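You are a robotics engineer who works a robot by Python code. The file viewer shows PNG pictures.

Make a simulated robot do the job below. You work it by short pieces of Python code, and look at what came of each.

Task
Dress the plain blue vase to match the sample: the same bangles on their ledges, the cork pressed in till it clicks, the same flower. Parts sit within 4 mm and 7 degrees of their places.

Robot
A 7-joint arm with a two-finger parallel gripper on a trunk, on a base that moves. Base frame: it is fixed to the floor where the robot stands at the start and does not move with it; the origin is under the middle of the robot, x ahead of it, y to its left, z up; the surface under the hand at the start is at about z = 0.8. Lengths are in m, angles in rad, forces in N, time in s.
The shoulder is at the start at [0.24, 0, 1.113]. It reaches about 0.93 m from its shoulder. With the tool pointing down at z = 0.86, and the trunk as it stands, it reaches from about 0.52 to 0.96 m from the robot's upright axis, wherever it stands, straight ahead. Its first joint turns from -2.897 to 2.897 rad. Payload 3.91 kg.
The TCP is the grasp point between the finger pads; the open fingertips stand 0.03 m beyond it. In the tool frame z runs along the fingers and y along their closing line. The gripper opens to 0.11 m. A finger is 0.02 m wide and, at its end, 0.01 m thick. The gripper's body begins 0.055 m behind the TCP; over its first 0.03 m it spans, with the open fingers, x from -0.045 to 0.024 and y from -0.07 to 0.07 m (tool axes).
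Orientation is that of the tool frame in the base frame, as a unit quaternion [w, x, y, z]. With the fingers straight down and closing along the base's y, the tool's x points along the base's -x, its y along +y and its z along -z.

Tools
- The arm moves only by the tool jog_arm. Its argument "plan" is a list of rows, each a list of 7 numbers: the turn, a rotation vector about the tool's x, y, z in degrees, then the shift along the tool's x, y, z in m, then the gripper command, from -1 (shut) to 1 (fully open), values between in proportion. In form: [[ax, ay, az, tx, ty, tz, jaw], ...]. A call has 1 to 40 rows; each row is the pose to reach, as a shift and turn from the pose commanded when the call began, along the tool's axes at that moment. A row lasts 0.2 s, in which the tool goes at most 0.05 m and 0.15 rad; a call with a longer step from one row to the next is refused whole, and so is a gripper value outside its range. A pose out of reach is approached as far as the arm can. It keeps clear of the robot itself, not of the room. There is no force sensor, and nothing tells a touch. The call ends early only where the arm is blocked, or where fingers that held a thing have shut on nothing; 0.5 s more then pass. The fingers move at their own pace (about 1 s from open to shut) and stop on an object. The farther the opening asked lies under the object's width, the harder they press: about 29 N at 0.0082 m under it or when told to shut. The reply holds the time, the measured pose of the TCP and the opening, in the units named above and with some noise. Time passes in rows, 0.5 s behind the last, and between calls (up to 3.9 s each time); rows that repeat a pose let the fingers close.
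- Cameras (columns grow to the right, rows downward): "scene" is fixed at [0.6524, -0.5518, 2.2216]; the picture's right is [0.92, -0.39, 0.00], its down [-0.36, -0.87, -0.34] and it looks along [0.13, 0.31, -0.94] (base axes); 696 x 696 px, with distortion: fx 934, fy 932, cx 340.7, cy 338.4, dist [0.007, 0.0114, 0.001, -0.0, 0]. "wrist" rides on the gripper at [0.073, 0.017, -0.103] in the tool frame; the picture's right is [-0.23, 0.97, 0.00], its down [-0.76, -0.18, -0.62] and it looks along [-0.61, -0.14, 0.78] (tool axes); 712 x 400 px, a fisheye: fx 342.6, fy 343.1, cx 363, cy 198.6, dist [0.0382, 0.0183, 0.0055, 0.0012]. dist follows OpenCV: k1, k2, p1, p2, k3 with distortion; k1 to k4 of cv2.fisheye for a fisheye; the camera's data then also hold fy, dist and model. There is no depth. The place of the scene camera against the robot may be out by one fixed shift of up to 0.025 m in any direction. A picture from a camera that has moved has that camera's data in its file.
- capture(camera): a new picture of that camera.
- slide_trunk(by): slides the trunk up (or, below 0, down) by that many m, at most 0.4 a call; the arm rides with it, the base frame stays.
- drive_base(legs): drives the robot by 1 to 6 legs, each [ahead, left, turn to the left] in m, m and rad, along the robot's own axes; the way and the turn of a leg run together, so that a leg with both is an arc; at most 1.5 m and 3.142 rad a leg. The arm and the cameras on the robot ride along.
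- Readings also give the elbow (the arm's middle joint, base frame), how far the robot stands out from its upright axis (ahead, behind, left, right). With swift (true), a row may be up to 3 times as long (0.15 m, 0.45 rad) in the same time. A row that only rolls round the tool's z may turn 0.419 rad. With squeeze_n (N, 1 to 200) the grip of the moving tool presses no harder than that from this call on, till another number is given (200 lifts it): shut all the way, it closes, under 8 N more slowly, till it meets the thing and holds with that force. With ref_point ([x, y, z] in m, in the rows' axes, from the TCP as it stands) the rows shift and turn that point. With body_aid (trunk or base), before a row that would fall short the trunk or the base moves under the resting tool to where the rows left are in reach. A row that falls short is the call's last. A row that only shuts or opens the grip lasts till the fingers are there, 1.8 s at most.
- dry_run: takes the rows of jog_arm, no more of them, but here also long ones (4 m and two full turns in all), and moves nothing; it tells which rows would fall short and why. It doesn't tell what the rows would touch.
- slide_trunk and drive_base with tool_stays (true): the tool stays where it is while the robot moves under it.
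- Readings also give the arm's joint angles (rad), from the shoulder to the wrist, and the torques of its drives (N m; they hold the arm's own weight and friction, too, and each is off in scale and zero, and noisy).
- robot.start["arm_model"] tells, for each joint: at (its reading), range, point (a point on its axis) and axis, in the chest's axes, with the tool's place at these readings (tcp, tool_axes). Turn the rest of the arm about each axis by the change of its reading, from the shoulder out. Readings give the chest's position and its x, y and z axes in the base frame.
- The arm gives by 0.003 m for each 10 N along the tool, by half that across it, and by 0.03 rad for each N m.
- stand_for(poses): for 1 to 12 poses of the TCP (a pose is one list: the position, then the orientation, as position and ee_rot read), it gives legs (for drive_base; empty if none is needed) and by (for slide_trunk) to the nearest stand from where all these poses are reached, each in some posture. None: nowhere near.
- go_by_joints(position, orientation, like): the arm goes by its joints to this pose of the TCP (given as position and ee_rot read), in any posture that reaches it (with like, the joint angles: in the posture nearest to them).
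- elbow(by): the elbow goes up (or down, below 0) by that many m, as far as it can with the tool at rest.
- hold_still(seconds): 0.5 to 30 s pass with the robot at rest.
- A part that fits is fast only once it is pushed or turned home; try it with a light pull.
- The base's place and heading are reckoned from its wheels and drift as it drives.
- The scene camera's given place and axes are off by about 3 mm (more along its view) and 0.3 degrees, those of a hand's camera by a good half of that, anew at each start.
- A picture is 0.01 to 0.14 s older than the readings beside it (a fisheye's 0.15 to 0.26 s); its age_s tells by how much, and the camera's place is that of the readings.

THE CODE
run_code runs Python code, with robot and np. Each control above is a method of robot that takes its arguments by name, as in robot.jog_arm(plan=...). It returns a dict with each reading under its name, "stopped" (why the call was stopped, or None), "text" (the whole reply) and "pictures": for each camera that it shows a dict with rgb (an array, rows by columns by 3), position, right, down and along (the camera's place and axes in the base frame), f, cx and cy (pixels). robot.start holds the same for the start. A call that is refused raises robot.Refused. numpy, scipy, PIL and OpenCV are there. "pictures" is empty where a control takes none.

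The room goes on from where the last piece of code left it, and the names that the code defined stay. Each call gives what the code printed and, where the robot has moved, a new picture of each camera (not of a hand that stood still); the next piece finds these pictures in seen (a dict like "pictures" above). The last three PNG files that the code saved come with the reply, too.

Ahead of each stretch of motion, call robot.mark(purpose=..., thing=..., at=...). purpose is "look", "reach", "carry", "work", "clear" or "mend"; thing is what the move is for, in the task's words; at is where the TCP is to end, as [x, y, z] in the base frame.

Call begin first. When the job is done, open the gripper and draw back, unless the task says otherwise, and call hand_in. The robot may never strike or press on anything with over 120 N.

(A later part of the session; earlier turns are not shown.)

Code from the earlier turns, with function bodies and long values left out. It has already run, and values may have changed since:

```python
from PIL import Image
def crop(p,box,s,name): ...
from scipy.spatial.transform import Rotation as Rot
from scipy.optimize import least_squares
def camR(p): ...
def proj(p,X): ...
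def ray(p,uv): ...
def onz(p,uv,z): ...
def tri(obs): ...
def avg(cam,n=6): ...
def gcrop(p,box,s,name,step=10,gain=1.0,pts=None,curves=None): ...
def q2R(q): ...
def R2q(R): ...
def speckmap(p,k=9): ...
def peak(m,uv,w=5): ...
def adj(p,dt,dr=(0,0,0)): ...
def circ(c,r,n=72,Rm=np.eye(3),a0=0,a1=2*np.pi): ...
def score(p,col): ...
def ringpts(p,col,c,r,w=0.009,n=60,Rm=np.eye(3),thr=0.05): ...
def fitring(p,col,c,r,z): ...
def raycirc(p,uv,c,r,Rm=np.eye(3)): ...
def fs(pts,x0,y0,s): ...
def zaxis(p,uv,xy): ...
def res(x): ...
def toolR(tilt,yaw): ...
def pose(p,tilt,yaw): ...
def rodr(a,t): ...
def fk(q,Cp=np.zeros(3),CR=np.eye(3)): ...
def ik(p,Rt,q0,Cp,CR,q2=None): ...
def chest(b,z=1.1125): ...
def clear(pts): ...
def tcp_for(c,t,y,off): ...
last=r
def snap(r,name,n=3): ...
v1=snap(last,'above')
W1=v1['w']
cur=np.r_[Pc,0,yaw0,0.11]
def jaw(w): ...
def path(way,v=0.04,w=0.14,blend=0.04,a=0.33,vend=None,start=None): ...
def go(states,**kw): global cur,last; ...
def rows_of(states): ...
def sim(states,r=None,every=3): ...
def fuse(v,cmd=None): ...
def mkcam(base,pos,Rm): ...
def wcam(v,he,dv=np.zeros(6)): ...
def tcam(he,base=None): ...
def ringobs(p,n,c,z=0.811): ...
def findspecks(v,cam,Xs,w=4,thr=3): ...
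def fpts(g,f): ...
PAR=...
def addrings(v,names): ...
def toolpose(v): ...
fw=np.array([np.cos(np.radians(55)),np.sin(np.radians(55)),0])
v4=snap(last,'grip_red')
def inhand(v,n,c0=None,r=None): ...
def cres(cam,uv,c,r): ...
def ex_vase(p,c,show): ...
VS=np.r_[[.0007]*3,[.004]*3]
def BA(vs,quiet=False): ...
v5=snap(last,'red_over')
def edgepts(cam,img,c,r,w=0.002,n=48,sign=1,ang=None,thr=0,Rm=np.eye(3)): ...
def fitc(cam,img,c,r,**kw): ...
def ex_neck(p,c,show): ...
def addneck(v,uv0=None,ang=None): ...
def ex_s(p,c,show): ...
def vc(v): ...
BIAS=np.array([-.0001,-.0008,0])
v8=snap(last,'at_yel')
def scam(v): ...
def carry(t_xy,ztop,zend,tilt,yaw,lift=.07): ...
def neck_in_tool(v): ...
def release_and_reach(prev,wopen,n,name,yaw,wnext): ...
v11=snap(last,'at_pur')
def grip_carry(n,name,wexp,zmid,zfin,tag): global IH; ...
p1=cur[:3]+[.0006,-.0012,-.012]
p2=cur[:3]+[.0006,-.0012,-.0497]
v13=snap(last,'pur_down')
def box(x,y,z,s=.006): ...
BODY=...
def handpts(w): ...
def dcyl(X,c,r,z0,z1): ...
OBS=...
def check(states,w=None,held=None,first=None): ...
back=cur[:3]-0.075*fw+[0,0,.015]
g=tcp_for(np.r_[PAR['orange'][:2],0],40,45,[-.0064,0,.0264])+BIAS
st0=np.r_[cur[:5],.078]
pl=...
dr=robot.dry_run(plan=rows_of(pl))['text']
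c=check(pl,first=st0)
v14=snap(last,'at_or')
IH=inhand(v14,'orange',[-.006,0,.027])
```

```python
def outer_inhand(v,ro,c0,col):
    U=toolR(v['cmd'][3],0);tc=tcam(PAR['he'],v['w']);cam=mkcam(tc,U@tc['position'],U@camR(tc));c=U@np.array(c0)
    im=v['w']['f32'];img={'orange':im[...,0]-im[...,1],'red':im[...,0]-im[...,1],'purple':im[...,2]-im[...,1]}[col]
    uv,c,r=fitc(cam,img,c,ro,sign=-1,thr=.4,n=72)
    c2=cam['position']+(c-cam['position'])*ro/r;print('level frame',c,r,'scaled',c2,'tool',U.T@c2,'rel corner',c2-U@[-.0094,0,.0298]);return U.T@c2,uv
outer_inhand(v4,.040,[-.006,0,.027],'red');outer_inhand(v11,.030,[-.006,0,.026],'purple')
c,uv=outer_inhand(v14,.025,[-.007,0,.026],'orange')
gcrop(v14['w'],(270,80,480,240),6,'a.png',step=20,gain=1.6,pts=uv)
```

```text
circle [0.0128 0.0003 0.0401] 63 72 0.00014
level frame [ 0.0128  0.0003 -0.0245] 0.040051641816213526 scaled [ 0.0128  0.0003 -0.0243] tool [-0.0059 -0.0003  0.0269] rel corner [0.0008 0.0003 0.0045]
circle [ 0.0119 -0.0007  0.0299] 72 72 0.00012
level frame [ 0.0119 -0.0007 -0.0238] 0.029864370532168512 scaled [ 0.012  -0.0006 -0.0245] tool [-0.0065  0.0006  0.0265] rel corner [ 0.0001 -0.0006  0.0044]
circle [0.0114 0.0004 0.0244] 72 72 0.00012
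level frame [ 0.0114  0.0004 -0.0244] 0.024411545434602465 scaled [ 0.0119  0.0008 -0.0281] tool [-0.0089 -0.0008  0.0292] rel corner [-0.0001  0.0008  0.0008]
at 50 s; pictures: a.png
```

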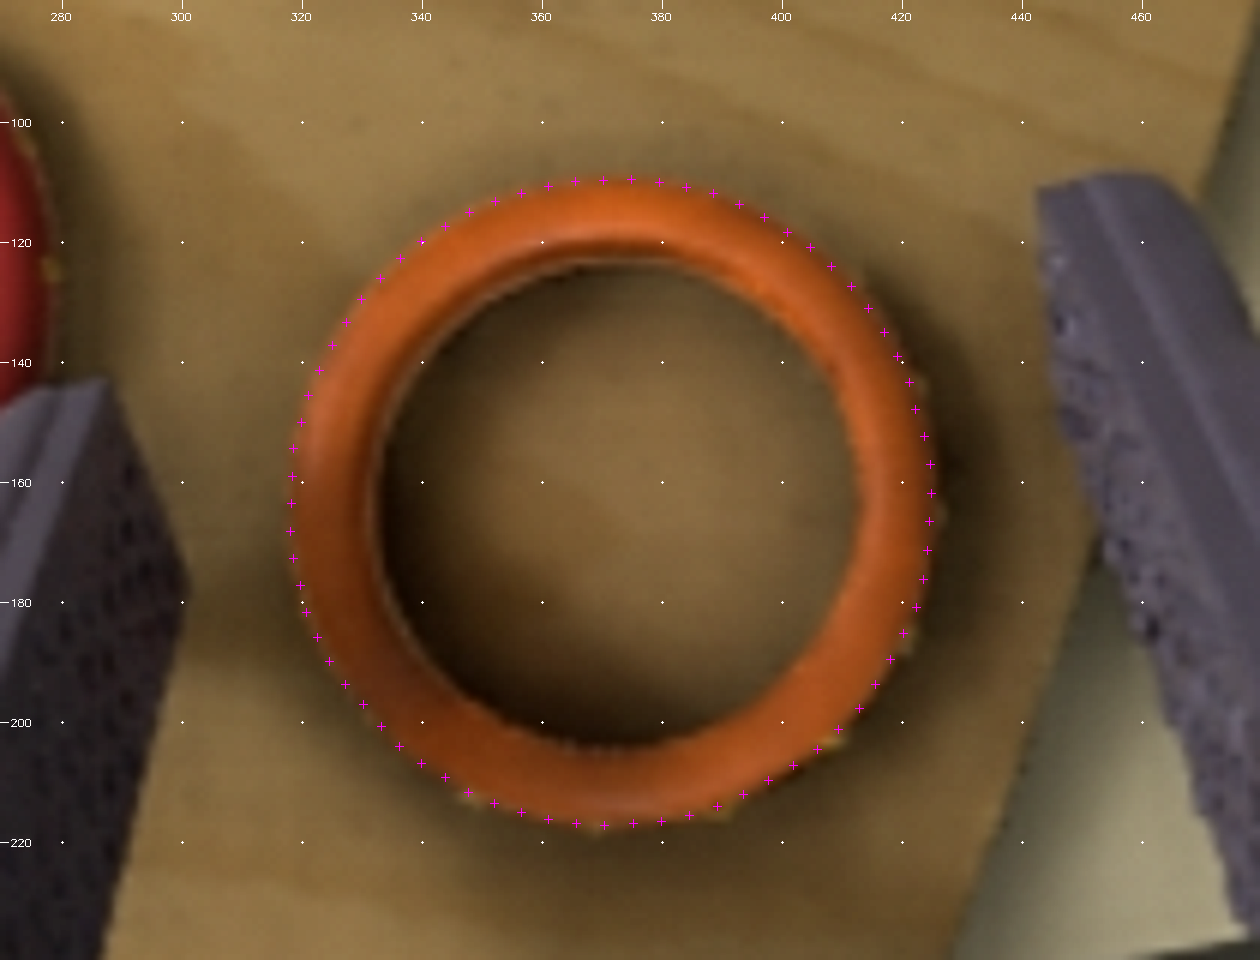

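```python
def posefit(v,names):
    addrings(v,names)
    def f(dv):
        cam=wcam(v,PAR['he'],dv);r=[dv/VS/2]
        for n,m in v['rings'].items(): r.append(cres(cam,m,np.r_[PAR[n][:2],PAR['zr']],PAR[n][2]))
        for n,uv in v['pts'].items(): r.append((proj(cam,np.r_[PAR[n],PAR['zt']])[0]-uv)/.3)
        return np.concatenate(r)
    o=least_squares(f,np.zeros(6),x_scale=.001,loss='soft_l1');print(v['name'],o.x,'tcp',v['Pf']+o.x[:3],o.fun.std())
posefit(v4,['green','redS','orange']);posefit(v14,['green','redS','yelS','orange'])
```

```text
speck 7 [-1.2 -0.3] 17.3
grip_red [-0.0002  0.0002 -0.0015  0.0013  0.0001  0.0015] tcp [ 0.874  -0.23    0.8381] 0.3755424921699861
 speck 13 [-0.2  0.9] 31.7
at_or [-0.0004  0.0002  0.0008  0.0068 -0.0043  0.0007] tcp [ 1.     -0.3203  0.841 ] 0.5831725887244744
at 50 s; pictures: none, as the robot has not moved
```

```python
p1=cur[:3]+[-.0006,.0002,-.0019]
go([np.r_[p1,40,45,.058],np.r_[p1,40,45,0]],squeeze_n=15)
assert abs(last['grip_width']-.048)<.004
v=snap(last,'grip_or',2);fuse(v,cur.copy());IH,_=outer_inhand(v,.0248,[-.007,0,.026],'orange')
t=tcp_for([.9828,.0953,1.135],40,55,IH)+[.0003,-.0010,-.0012]
d=t-cur[:3];d[2]=0;d/=np.linalg.norm(d)
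pl=path([np.r_[cur[:3]+[-.02,0,.19],40,46,0],np.r_[t-.10*d,40,55,0],np.r_[t,40,55,0],np.r_[t-[0,0,.024],40,55,0]],v=.033,a=.25,blend=[.07,.05,.025])
dr=robot.dry_run(plan=rows_of(pl))['text'];print(t,len(pl),dr);c=check(pl,w=.048,held=circ(IH,.025,Rm=toolR(40,0).T))
assert dr.startswith('every') and min(c['gf'][0],c['fl'][0])>.018
robot.mark(purpose='carry',thing='orange bangle',at=[float(t[0]),float(t[1]),float(t[2]-.081)])
go(pl)
v15=snap(last,'or_mid');fuse(v15,cur.copy());IH2,uv=outer_inhand(v15,.0248,IH,'orange');N=neck_in_tool(v15)
gcrop(v15['w'],(270,80,480,240),6,'a.png',step=20,gain=1.6,pts=uv)
```

```text
rows 2 stopped None cmd [ 0.9991 -0.3208  0.836  40.     45.      0.    ] err [-0.001  -0.0004  0.0026] rot err [ 0.0034 -0.0035  0.0017] grip 0.0484
 q [-1.079, 1.555, 1.89, 2.089, 2.375, 1.63, -2.072] tau [1.1, 14.49, -8.47, 1.54, 0.37, 0.21, -0.19] elbow [0.7539, -0.1018, 1.0973] chest [0.4039, -0.3459, 1.114]
cam in tool [ 0.0751  0.017  -0.1008] [-0.4789 -0.6028  1.7235] fk err [0.0003 0.0008 0.001 ]
grip_or spread mm [[-0.8372 -1.1    -0.1636]
 [ 1.3751  1.3775 -0.6409]
 [-0.5379 -0.2775  0.8045]] rot [array([ 0.2087, -0.3632, -0.4393]), array([ 0.0562,  0.2836, -0.5344]), array([-0.2649,  0.0797,  0.9737])] vs cmd [-0.1424  0.6947  2.7636]
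circle [0.012  0.0003 0.0251] 60 72 0.00017
level frame [ 0.012   0.0003 -0.0244] 0.025131600764051687 scaled [ 0.0117  0.0001 -0.0224] tool [-0.0055 -0.0001  0.0247] rel corner [-0.0003  0.0001  0.0065]
[0.9765 0.0847 1.1562] 22 every row is in reach
clear {'gf': (0.0803, 8), 'fl': (0.0359, 4), 'cork': (0.1831, 0), 'vase': (0.0088, 21)}
rows 22 stopped None cmd [ 0.9765  0.0847  1.1322 40.     55.      0.    ] err [0.0003 0.0017 0.0024] rot err [ 0.0055 -0.0038  0.0036] grip 0.0484
 q [-1.714, 1.796, 1.332, 1.599, 1.944, 1.445, -1.049] tau [0.69, 17.53, -10.56, -1.15, 0.57, -0.19, -0.13] elbow [0.552, -0.0164, 1.2011] chest [0.404, -0.3459, 1.1143]
cam in tool [ 0.0734  0.0168 -0.1027] [-0.4793 -0.6047  1.7252] fk err [-0.0015 -0.0009  0.0005]
or_mid spread mm [[ 0.5007  0.0308 -0.1341]
 [ 0.4872  0.8365 -0.1993]
 [-0.9879 -0.8673  0.3334]] rot [array([ 1.147, -1.205,  0.692]), array([ 0.7573,  1.4526, -0.7822]), array([-1.9043, -0.2476,  0.0902])] vs cmd [-0.1752  1.6952  2.52  ]
circle [0.0117 0.0002 0.0247] 54 68 0.00015
level frame [ 0.0117  0.0002 -0.0224] 0.02471663136155821 scaled [ 0.0118  0.0003 -0.0229] tool [-0.0057 -0.0003  0.0251] rel corner [-0.0002  0.0003  0.006 ]
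circle [0.9824 0.0945 0.0099] 48 48 0.00012
 speck 0 [ 0.1 -0.5] 8.5
 speck 2 [ 0.1 -0.3] 9.5
 speck 3 [ 0.  -0.6] 4.8
 speck 5 [-0.1 -0.5] 5.9
 speck 11 [-0.6  0.2] 16.3
neck world [0.9824 0.0946 1.0967] ring world [0.983  0.0961 1.1124]
at 56 s; pictures: scene, wrist, a.png
```

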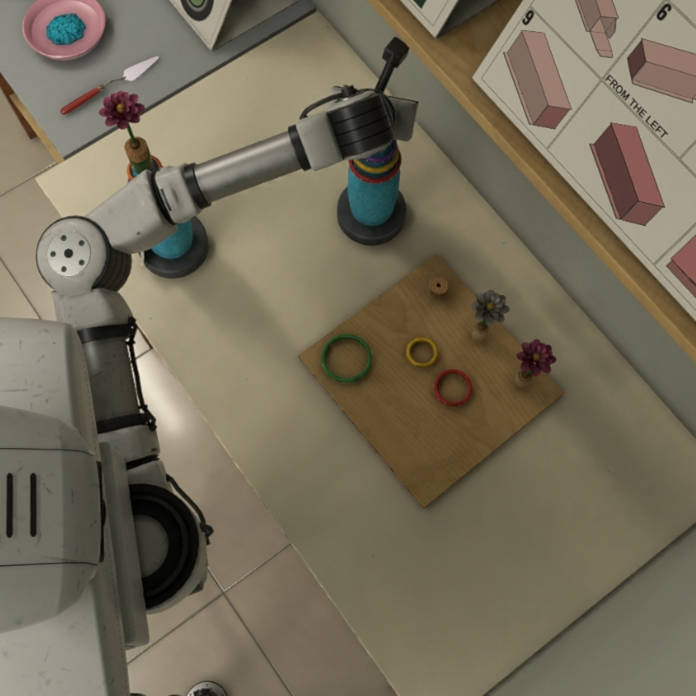

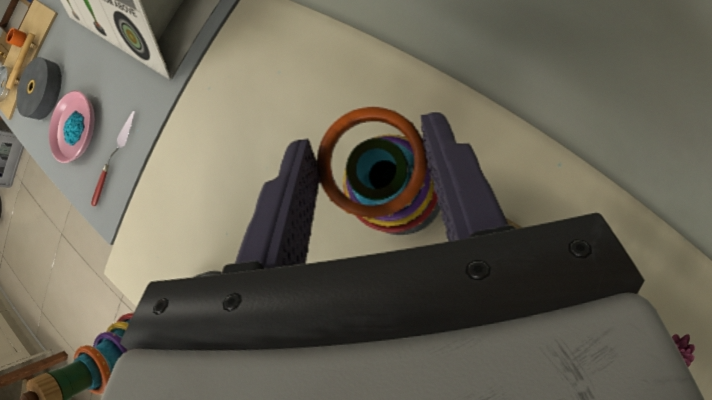

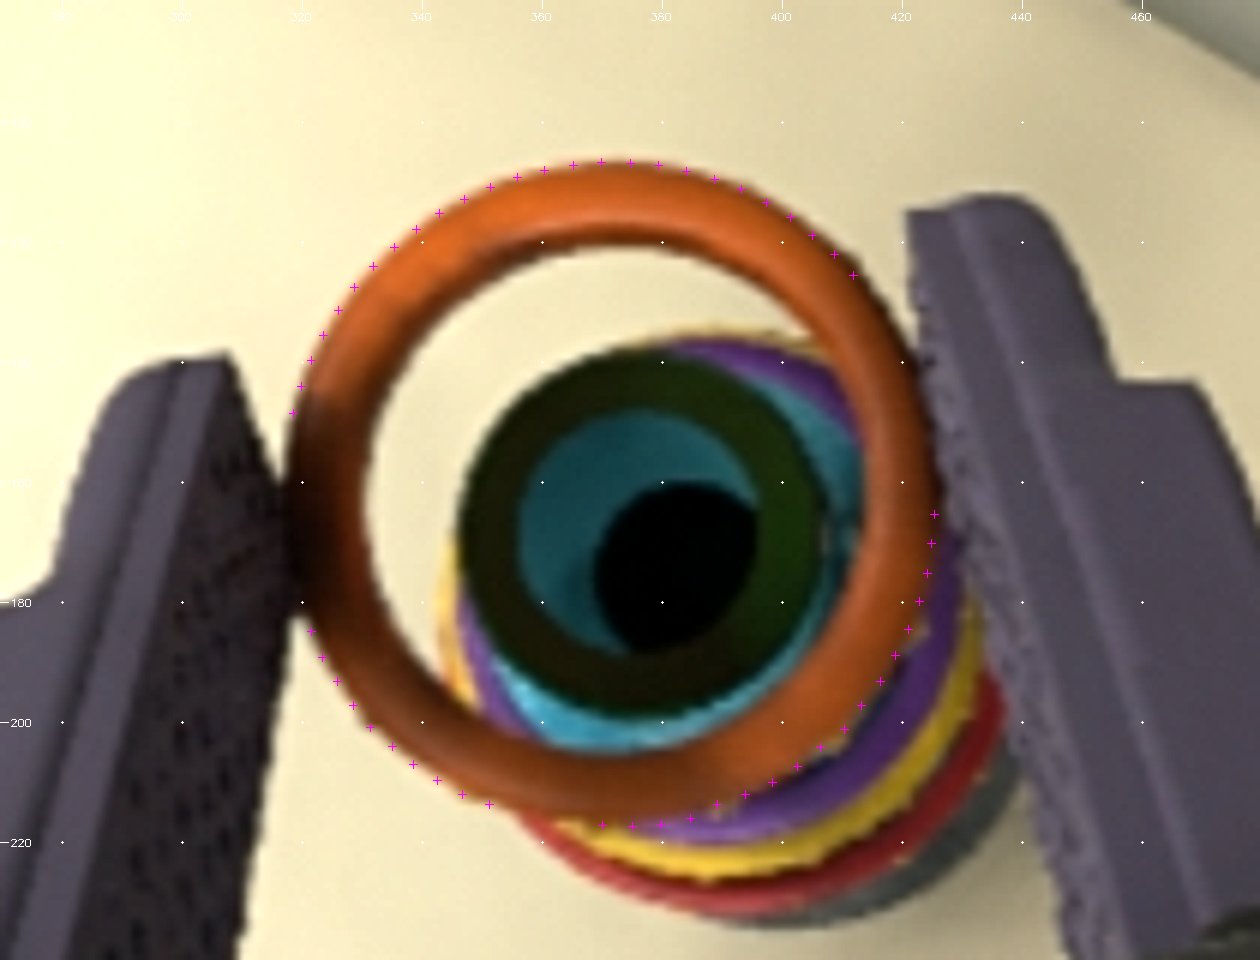

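```python
IH=toolR(40,0).T@[.0119,.0003,-.0238]
p1=cur[:3]+[-.0006,-.0016,-.008];p2=cur[:3]+[-.0006,-.0016,-.0563]
go(path([np.r_[p1,40,55,0],np.r_[p2,40,55,0]],v=.012,blend=.004))
v16=snap(last,'or_down');fuse(v16,cur.copy());N=neck_in_tool(v16)
a=gcrop(v11['w'],(460,0,560,60),8,None,step=20,gain=1.8);b=gcrop(W1,(440,90,500,150),8,None,step=20,gain=1.8);Image.fromarray(np.hstack([a,b])).save('a.png')
gcrop(v15['w'],(0,330,140,400),9,'b.png',step=20,gain=1.6)
gcrop(v5['w'],(0,330,140,400),9,'c.png',step=20,gain=1.6)
```

```text
rows 7 stopped None cmd [ 0.9759  0.0831  1.0759 40.     55.      0.    ] err [-0.0002  0.0013  0.0019] rot err [ 0.0038 -0.0005  0.0042] grip 0.0484
 q [-1.735, 1.726, 1.403, 1.674, 2.025, 1.398, -1.114] tau [1.12, 17.85, -10.96, -1.04, 0.58, -0.21, -0.1] elbow [0.5435, -0.0075, 1.1742] chest [0.4041, -0.3459, 1.1143]
cam in tool [ 0.0731  0.017  -0.1039] [-0.4772 -0.6027  1.7226] fk err [-0.0014 -0.0014  0.0009]
or_down spread mm [[ 0.5312  0.419  -0.5077]
 [ 0.3454  0.5216  0.1436]
 [-0.8766 -0.9406  0.3641]] rot [array([-0.6521,  0.167 , -0.0399]), array([0.2917, 0.4568, 1.1886]), array([ 0.3604, -0.6238, -1.1487])] vs cmd [-0.7057  0.907   2.3936]
circle [0.9835 0.0943 0.0097] 48 48 8e-05
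 speck 0 [ 0.2 -0.3] 10.5
 speck 2 [ 0.5 -0.2] 9.9
 speck 3 [ 0.3 -0.6] 5.0
 speck 5 [ 0.1 -0.5] 7.3
 speck 11 [-0.2  0.2] 19.0
neck world [0.9835 0.0949 1.0953] ring world [0.9817 0.094  1.0546]
at 58 s; pictures: scene, wrist, a.png, b.png, c.png
```

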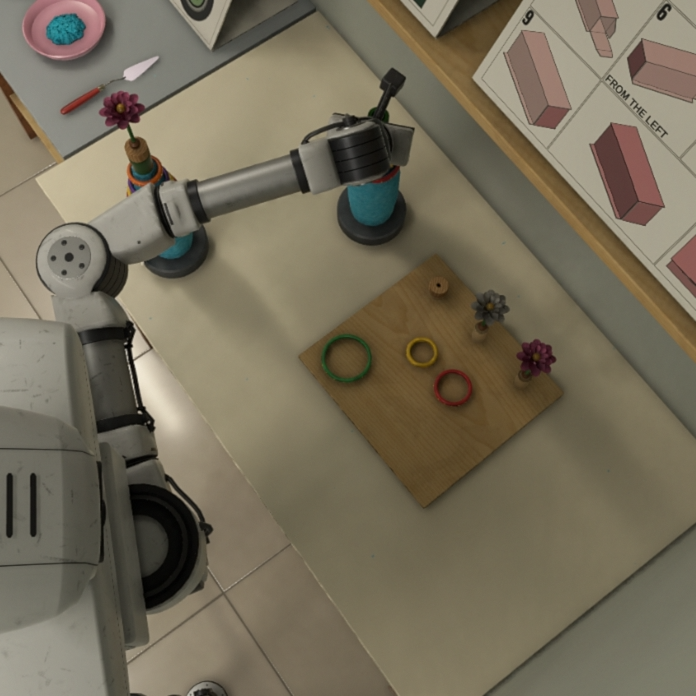

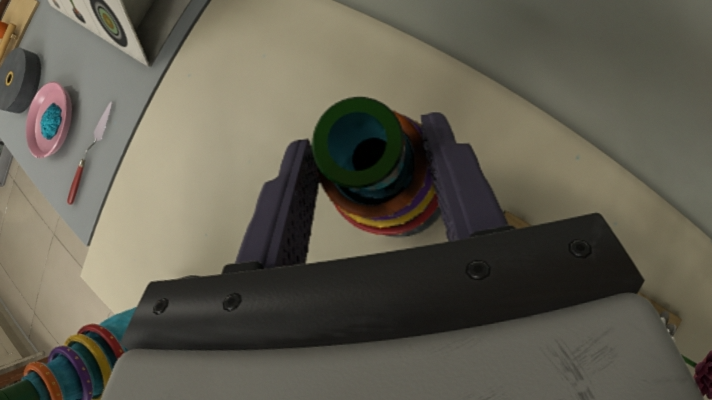

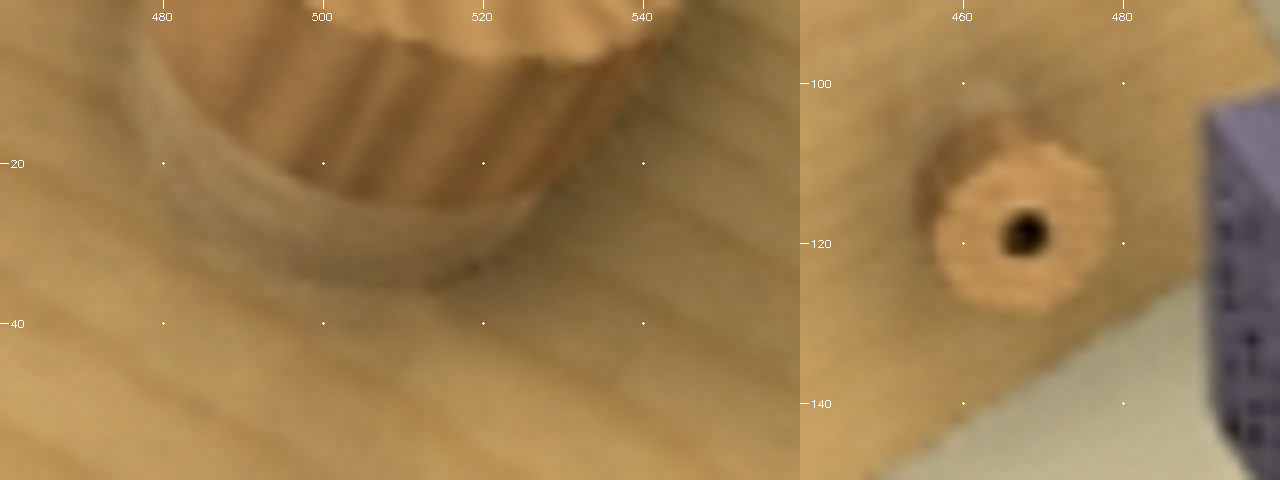

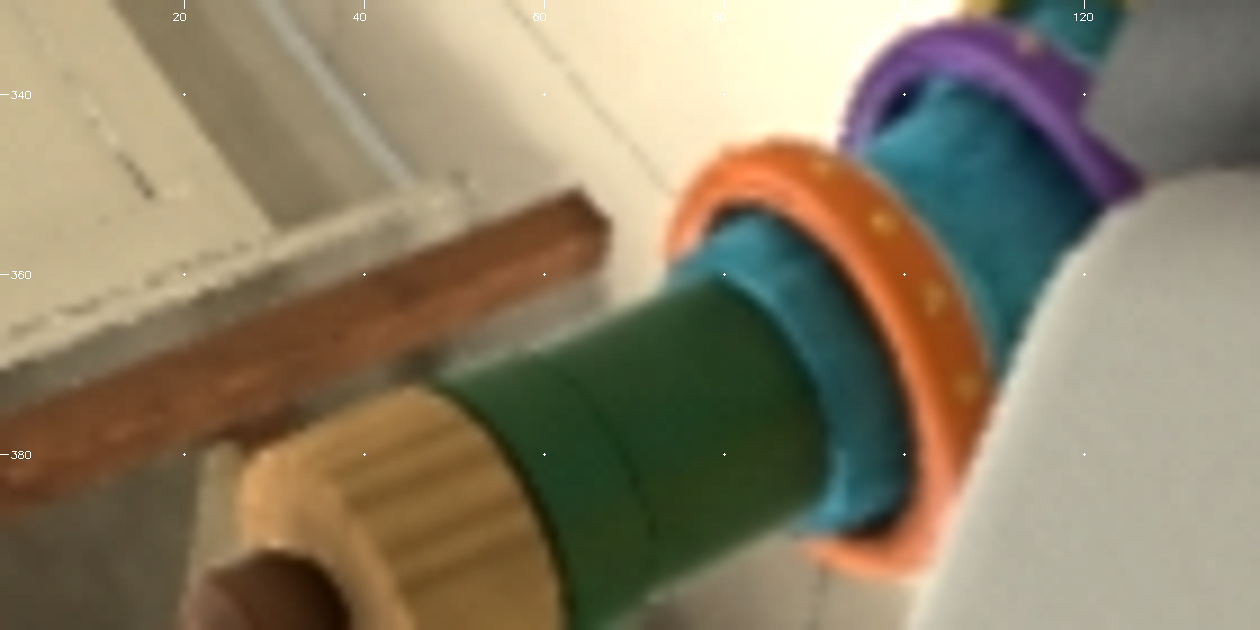

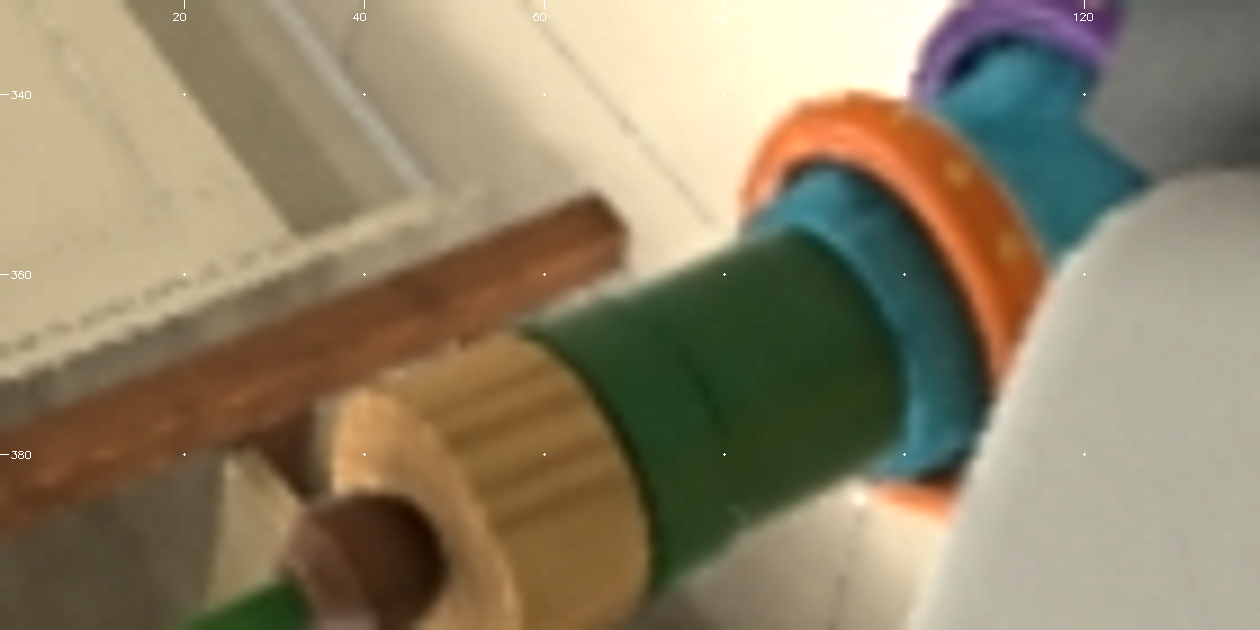

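```python
tc=tcam(PAR['he']);print('body corners',onz(tc,[(146,283),(598,212)],-.055))
CK=PAR['cork'].copy()
cv=[proj(vc(v11),circ([CK[0],CK[1],z],r)) for z,r in((CK[2],.015),(.822,.015),(.8075,.0145))]
a=gcrop(v11['w'],(460,0,560,60),8,None,step=20,gain=1.8,curves=cv);b=gcrop(W1,(440,90,500,150),8,None,step=20,gain=1.8,curves=[proj(vc(v1),circ([CK[0],CK[1],z],r)) for z,r in((CK[2],.015),(.822,.015))]);Image.fromarray(np.hstack([a,b])).save('a.png')
gcrop(v5['w'],(0,330,140,400),9,'b.png',step=20,gain=1.6,curves=[proj(vc(v5),circ([*PAR['S'],z],.015)) for z in(1.097,1.113)])
Cp=np.array(last['chest position']);CR=np.array(last['chest axes']).T
for tilt in(10,20,30):
    for yaw in(-30,-15,0,15,30):
        U=toolR(tilt,0);off=np.array([-.0094,0,.0298])+U.T@[.005,0,0]
        p=tcp_for([CK[0],CK[1],.8245],tilt,yaw,off);X=handpts(.05)@toolR(tilt,yaw).T+p
        q,e=ik(p,toolR(tilt,yaw),np.array([-1.4,1.5,1.7,1.7,2,1.2,-.7]),Cp,CR)
        print(tilt,yaw,round(min(dcyl(X,*c) for c in OBS['gf']),3),q.round(2),round(e,4))
```

```text
body corners [[ 0.0212 -0.0578 -0.055 ]
 [ 0.0214  0.0558 -0.055 ]]
10 -30 0.002 [-1.48  1.45  1.59  1.48  1.63  1.38  0.34] 0.0
10 -15 0.011 [-1.48  1.47  1.61  1.52  1.66  1.35  0.05] 0.0
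10 0 -0.001 [-1.48  1.48  1.63  1.54  1.7   1.34 -0.25] 0.0
10 15 -0.002 [-1.48  1.49  1.64  1.56  1.74  1.35 -0.54] 0.0
10 30 -0.005 [-1.46  1.5   1.64  1.56  1.77  1.38 -0.83] 0.0
20 -30 0.016 [-1.58  1.39  1.55  1.56  1.62  1.26  0.39] 0.0
20 -15 0.022 [-1.6   1.43  1.6   1.63  1.7   1.2   0.05] 0.0
20 0 0.01 [-1.59  1.46  1.64  1.68  1.79  1.18 -0.3 ] 0.0
20 15 -0.001 [-1.57  1.48  1.66  1.72  1.88  1.21 -0.64] 0.0
20 30 -0.005 [-1.54  1.49  1.66  1.73  1.95  1.28 -0.95] 0.0
30 -30 0.033 [-1.67  1.3   1.52  1.61  1.61  1.15  0.46] 0.0
30 -15 0.033 [-1.7   1.37  1.61  1.72  1.73  1.04  0.07] 0.0
30 0 0.023 [-1.7   1.44  1.67  1.8   1.9   1.   -0.35] 0.0
30 15 0.007 [-1.67  1.45  1.69  1.85  2.06  1.08 -0.73] 0.0
30 30 -0.005 [-1.61  1.44  1.68  1.86  2.18  1.22 -1.06] 0.0
at 58 s; pictures: a.png, b.png
```

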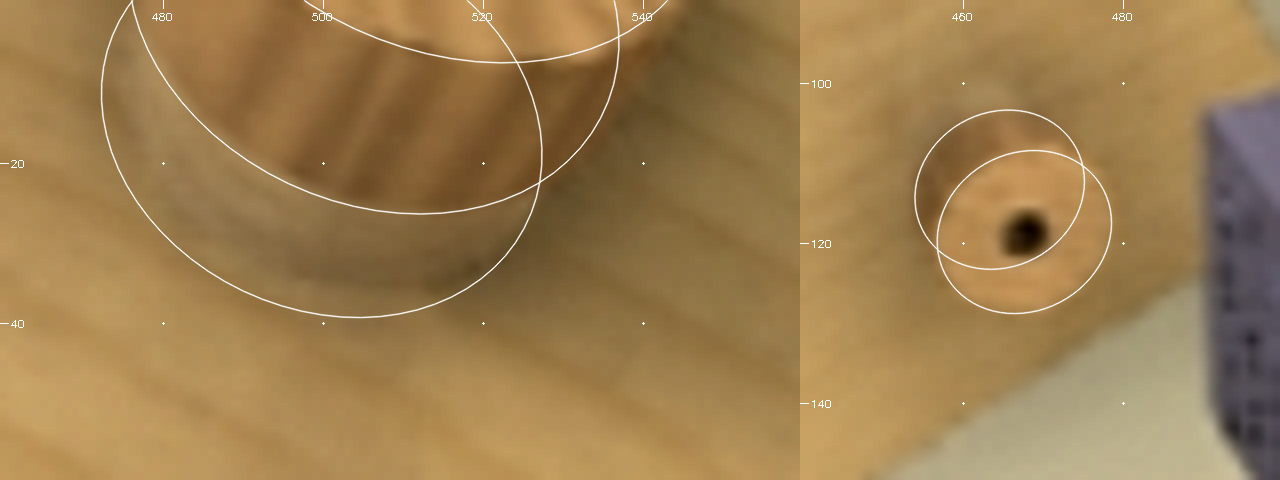

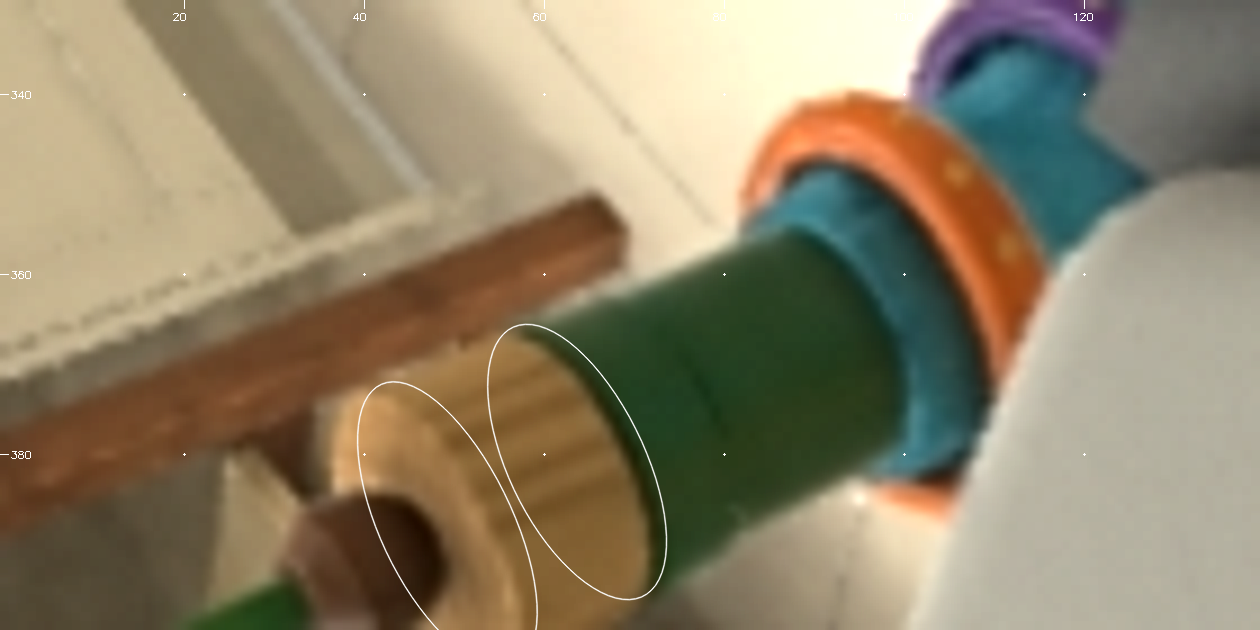

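```python
p1=cur[:3]+[.0015,.0007,-.002]
go([np.r_[p1,40,55,0]])
U20=toolR(20,0);offc=np.array([-.0094,0,.0298])+U20.T@[.005,0,-.0025]   # head-bottom centre in tool
g=tcp_for([CK[0],CK[1],.822],20,-15,offc)+[0,-.0007,-.0015]
st0=np.r_[cur[:5],.068];back=cur[:3]-0.075*fw+[0,0,.008]
pl=path([np.r_[back,40,52,.068],np.r_[g+[-.015,0,.13],22,-13,.052],np.r_[g,20,-15,.052]],v=.04,a=.25,blend=[.035,.07],start=st0)
dr=robot.dry_run(plan=rows_of(pl))['text'];print(len(pl),dr);c=check(pl,first=st0);check(pl[4:],first=pl[3])
```

```text
rows 1 stopped None cmd [ 0.9774  0.0838  1.0739 40.     55.      0.    ] err [-0.0014 -0.0002  0.0029] rot err [ 0.0055 -0.0038  0.0036] grip 0.0484
 q [-1.733, 1.724, 1.403, 1.67, 2.026, 1.396, -1.114] tau [1.2, 16.34, -9.57, -1.24, 0.39, -0.15, -0.05] elbow [0.5423, -0.0086, 1.1742] chest [0.4038, -0.346, 1.1144]
16 every row is in reach
clear {'gf': (0.0203, 15), 'fl': (0.1119, 15), 'cork': (0.0089, 14), 'vase': (0.0068, 1)}
clear {'gf': (0.0203, 11), 'fl': (0.1119, 11), 'cork': (0.0089, 10), 'vase': (0.031, 1)}
at 58 s; pictures: scene, wrist
```

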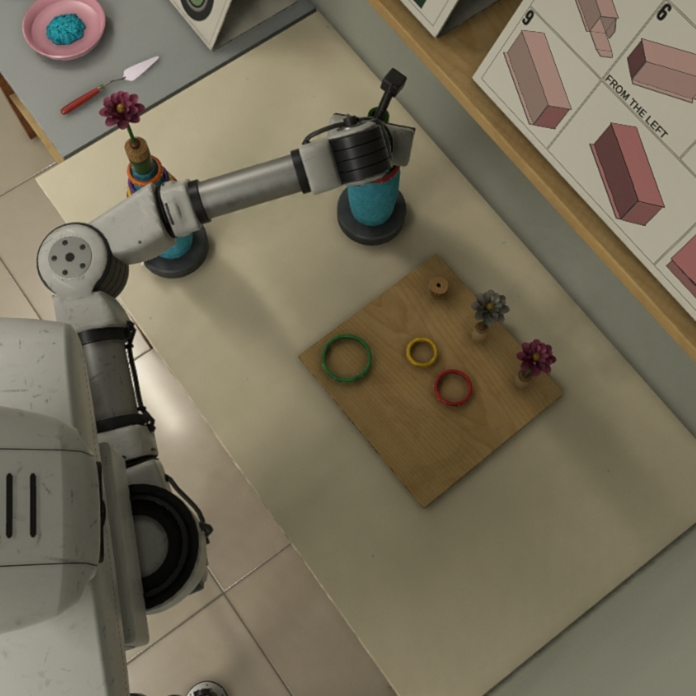

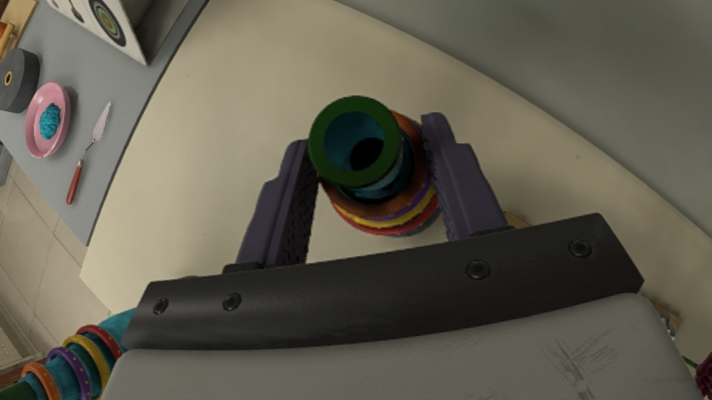

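```python
robot.mark(purpose='clear',thing='orange bangle',at=[float(v) for v in back]);go([st0])
robot.mark(purpose='reach',thing='cork',at=[float(v) for v in g]);go(pl)
v17=snap(last,'at_cork');fuse(v17,cur.copy())
cam=wcam(v17,PAR['he'])
gcrop(v17['w'],(290,80,460,220),7,'a.png',step=20,gain=1.6,curves=[proj(cam,circ(CK,.015))])
gcrop(v17['s'],(320,95,425,255),7,'b.png',step=20,gain=1.5)
```

```text
rows 1 stopped None cmd [ 0.9774  0.0838  1.0739 40.     55.      0.068 ] err [-0.0006  0.0002  0.0032] rot err [ 0.003  -0.003   0.0033] grip 0.0685
 q [-1.731, 1.723, 1.405, 1.669, 2.026, 1.395, -1.112] tau [0.84, 18.22, -10.89, -0.74, 0.63, -0.21, -0.12] elbow [0.5423, -0.0086, 1.1742] chest [0.404, -0.3459, 1.1143]
rows 16 stopped None cmd [  1.0181  -0.0788   0.8542  20.     -15.       0.052 ] err [0.0002 0.0005 0.0012] rot err [ 0.0018  0.0023 -0.0006] grip 0.0512
 q [-1.6, 1.422, 1.599, 1.637, 1.707, 1.206, 0.044] tau [0.5, 17.8, -11.18, 1.69, -0.04, -0.3, -0.16] elbow [0.5924, -0.016, 1.0583] chest [0.404, -0.3459, 1.1143]
cam in tool [ 0.0735  0.0151 -0.1022] [-0.4764 -0.6027  1.7219] fk err [-0.0018 -0.0006  0.    ]
at_cork spread mm [[ 0.0646 -0.3895  0.248 ]
 [ 1.6566  1.4152 -0.5267]
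 [-1.7212 -1.0257  0.2786]] rot [array([-0.2607,  0.7353, -1.272 ]), array([ 0.9816, -0.7546,  0.3351]), array([-0.7209,  0.0194,  0.9369])] vs cmd [0.1487 0.9056 0.9341]
at 63 s; pictures: scene, wrist, a.png, b.png
```

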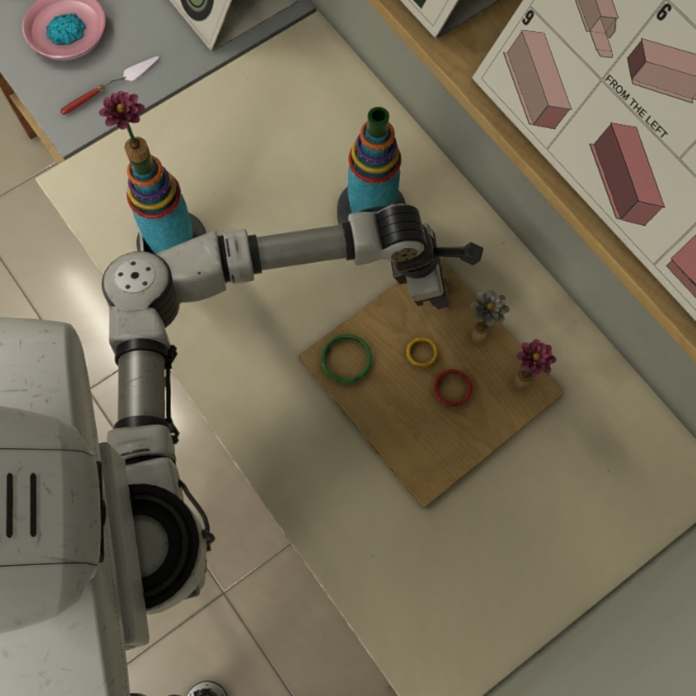

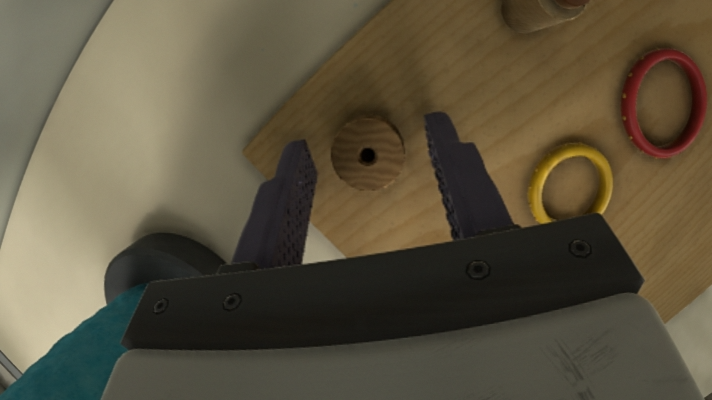

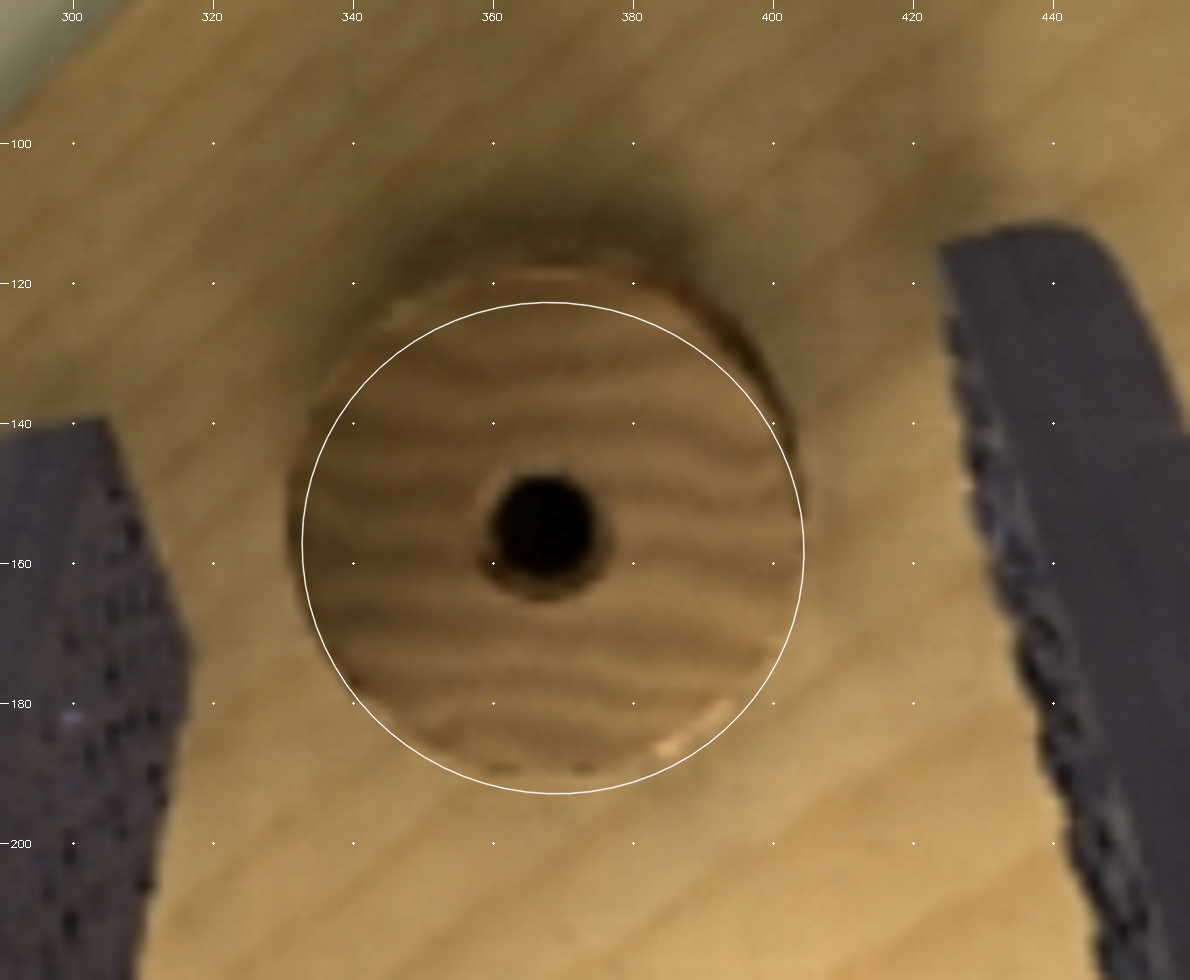

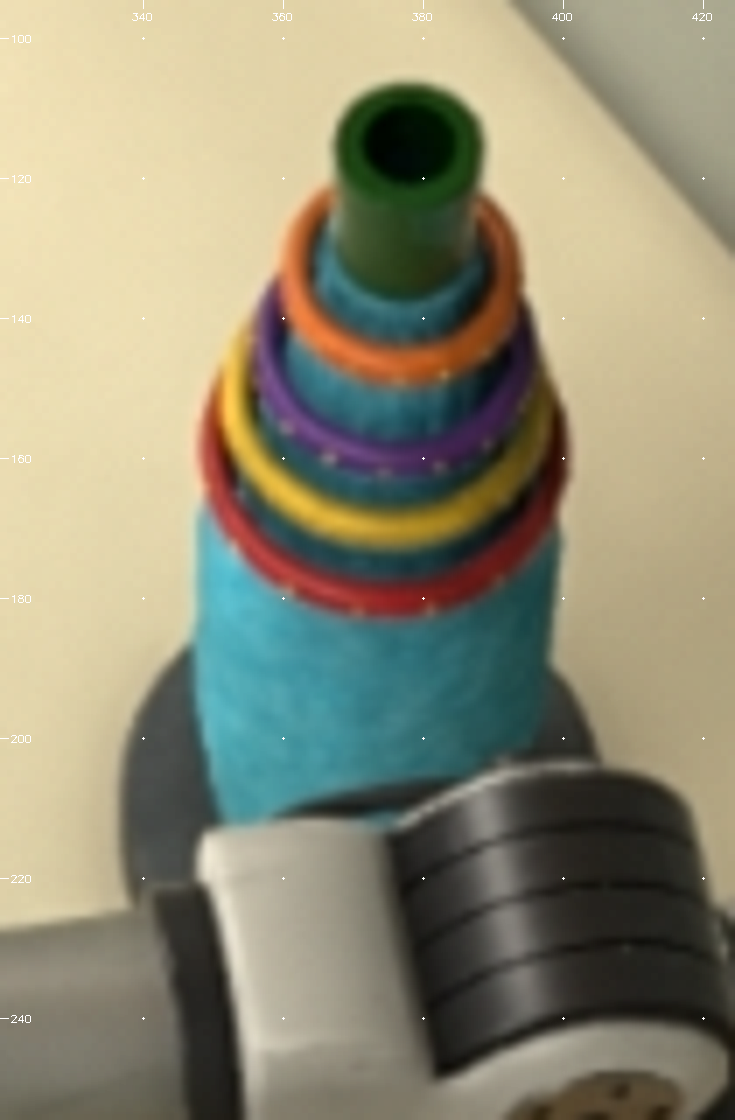

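```python
def lcam(v):
    U=toolR(v['cmd'][3],0);tc=tcam(PAR['he'],v['w']);return mkcam(tc,U@tc['position'],U@camR(tc))
c=onz(lcam(v17),(367.3,154.8),CK[2]-v17['Pf'][2])[0];print(c,'corner',U20@[-.0094,0,.0298])
dl=Rot.from_euler('z',-15,degrees=True).apply([.0005,c[1],0]);p1=cur[:3]+dl
go([np.r_[p1,20,-15,.04],np.r_[p1,20,-15,0]],squeeze_n=200)
v18=snap(last,'grip_cork');fuse(v18,cur.copy())
gcrop(v18['w'],(290,80,460,220),7,'a.png',step=10,gain=1.8)
```

```text
[ 0.008  -0.0002 -0.0164] corner [ 0.0014  0.     -0.0312]
rows 2 stopped None cmd [  1.0185  -0.0792   0.8542  20.     -15.       0.    ] err [ 0.0002  0.0001 -0.0002] rot err [ 0.0018  0.0023 -0.0006] grip 0.0301
 q [-1.597, 1.422, 1.599, 1.635, 1.707, 1.206, 0.044] tau [0.77, 17.62, -10.99, 1.42, -0.04, -0.24, -0.1] elbow [0.5926, -0.0132, 1.0577] chest [0.404, -0.3459, 1.1143]
cam in tool [ 0.0735  0.0152 -0.1053] [-0.4776 -0.6019  1.7228] fk err [-0.0013 -0.0005  0.0012]
grip_cork spread mm [[ 0.276  -0.4564 -1.125 ]
 [ 0.7417  1.4295  1.0024]
 [-1.0177 -0.9731  0.1227]] rot [array([ 0.0413,  0.3829, -0.6188]), array([ 0.2679, -0.434 ,  0.0512]), array([-0.3093,  0.0511,  0.5675])] vs cmd [-0.0899  0.5102  0.9072]
at 64 s; pictures: scene, wrist, a.png
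```

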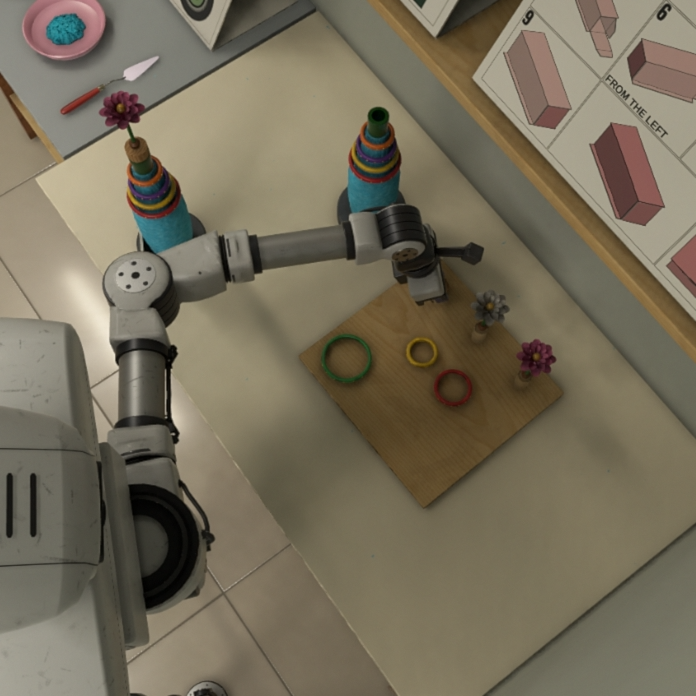

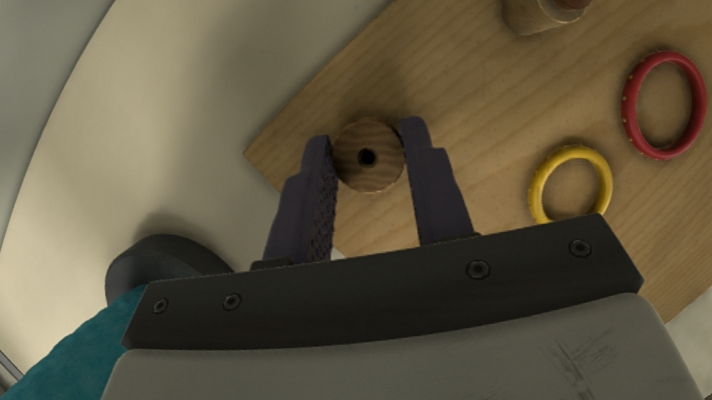

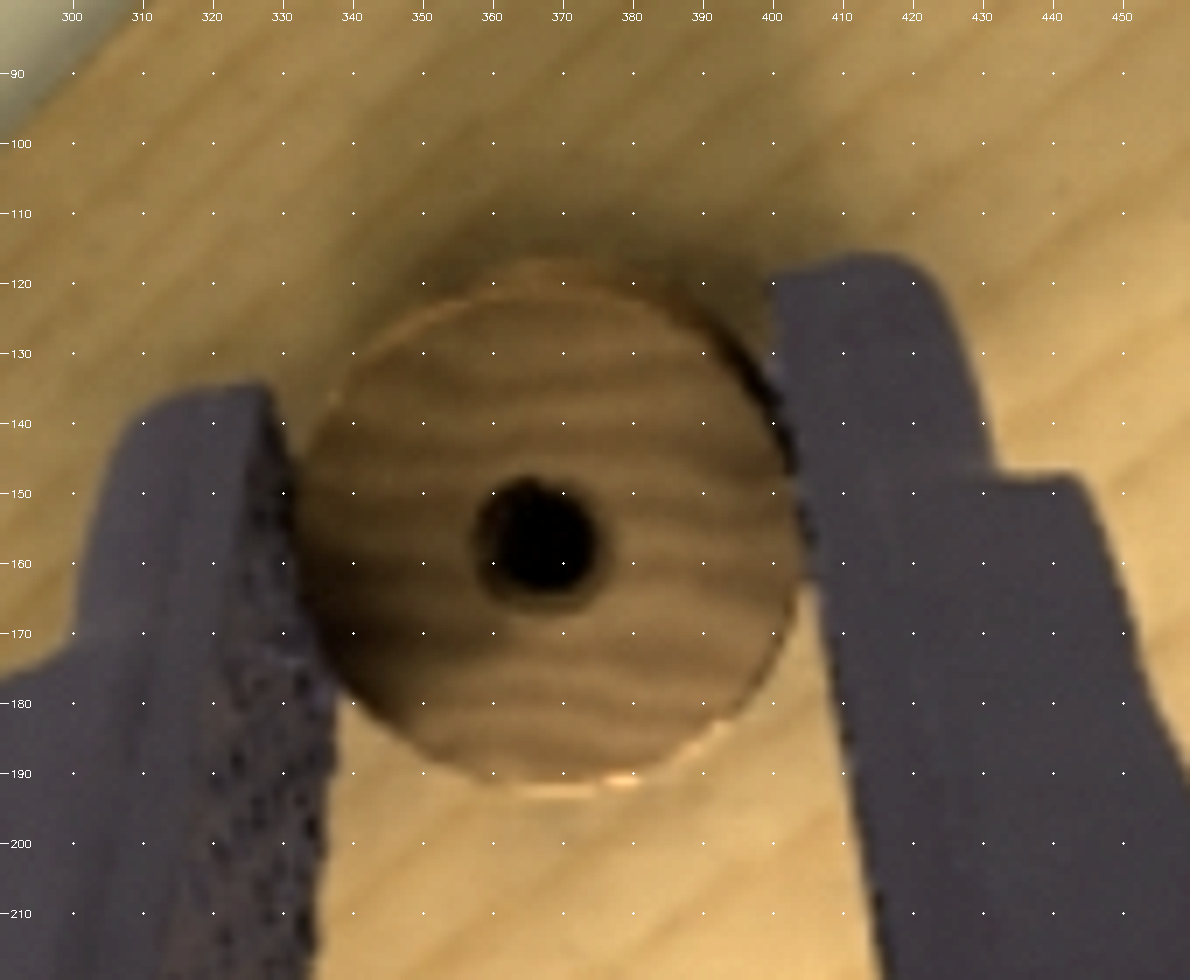

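```python
CT=onz(lcam(v18),(367.4,157.3),-.0163)[0];print(CT)
Rz=lambda y:Rot.from_euler('z',y,degrees=True).as_matrix()
NW=np.array([.9829,.0951,1.0967])
home=NW+[0,0,.0165]-Rz(55)@CT+[.0003,-.001,-.0015];print('home',home)
t=home+[0,0,.036]-.032*fw
d=t-cur[:3];d[2]=0;d/=np.linalg.norm(d)
lift=[np.r_[cur[:3]+[0,0,z],20,-15,0] for z in(.004,.012,.024)]
rest=path([np.r_[cur[:3]+[-.025,0,.16],20,-8,0],np.r_[t-.07*d+[-.01,0,.003],20,50,0],np.r_[t,20,55,0]],v=.033,a=.45,blend=[.07,.05],start=lift[-1])
pl=lift+rest[:-1]+[.25*rest[-2]+.75*rest[-1],rest[-1]]
held=np.vstack([circ([CT[0],CT[1],z],.016,12) for z in(-.016,-.033,-.05)])@U20
dr=robot.dry_run(plan=rows_of(pl))['text'];print(len(pl),dr);c=check(pl,w=.03,held=held);sim(pl)
```

```text
[ 0.007  -0.     -0.0163]
home [0.9792 0.0884 1.128 ]
18 every row is in reach
clear {'gf': (0.0206, 0), 'fl': (0.1117, 0), 'cork': (-0.0019, 0), 'vase': (0.016, 17)}
0 [-1.6   1.42  1.59  1.63  1.7   1.21  0.05] 0.0 0.172
3 [-1.6   1.47  1.55  1.66  1.66  1.25  0.02] 0.0 0.17
6 [-1.64  1.59  1.43  1.72  1.57  1.36 -0.12] 0.0 0.167
9 [-1.65  1.74  1.35  1.68  1.53  1.46 -0.46] 0.0 0.17
12 [-1.63  1.87  1.33  1.57  1.51  1.56 -0.79] 0.0 0.186
15 [-1.62  1.94  1.36  1.37  1.52  1.63 -0.91] 0.0 0.187
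17 [-1.63  1.93  1.36  1.34  1.53  1.63 -0.89] 0.0 0.182
at 64 s; pictures: scene, wrist
```

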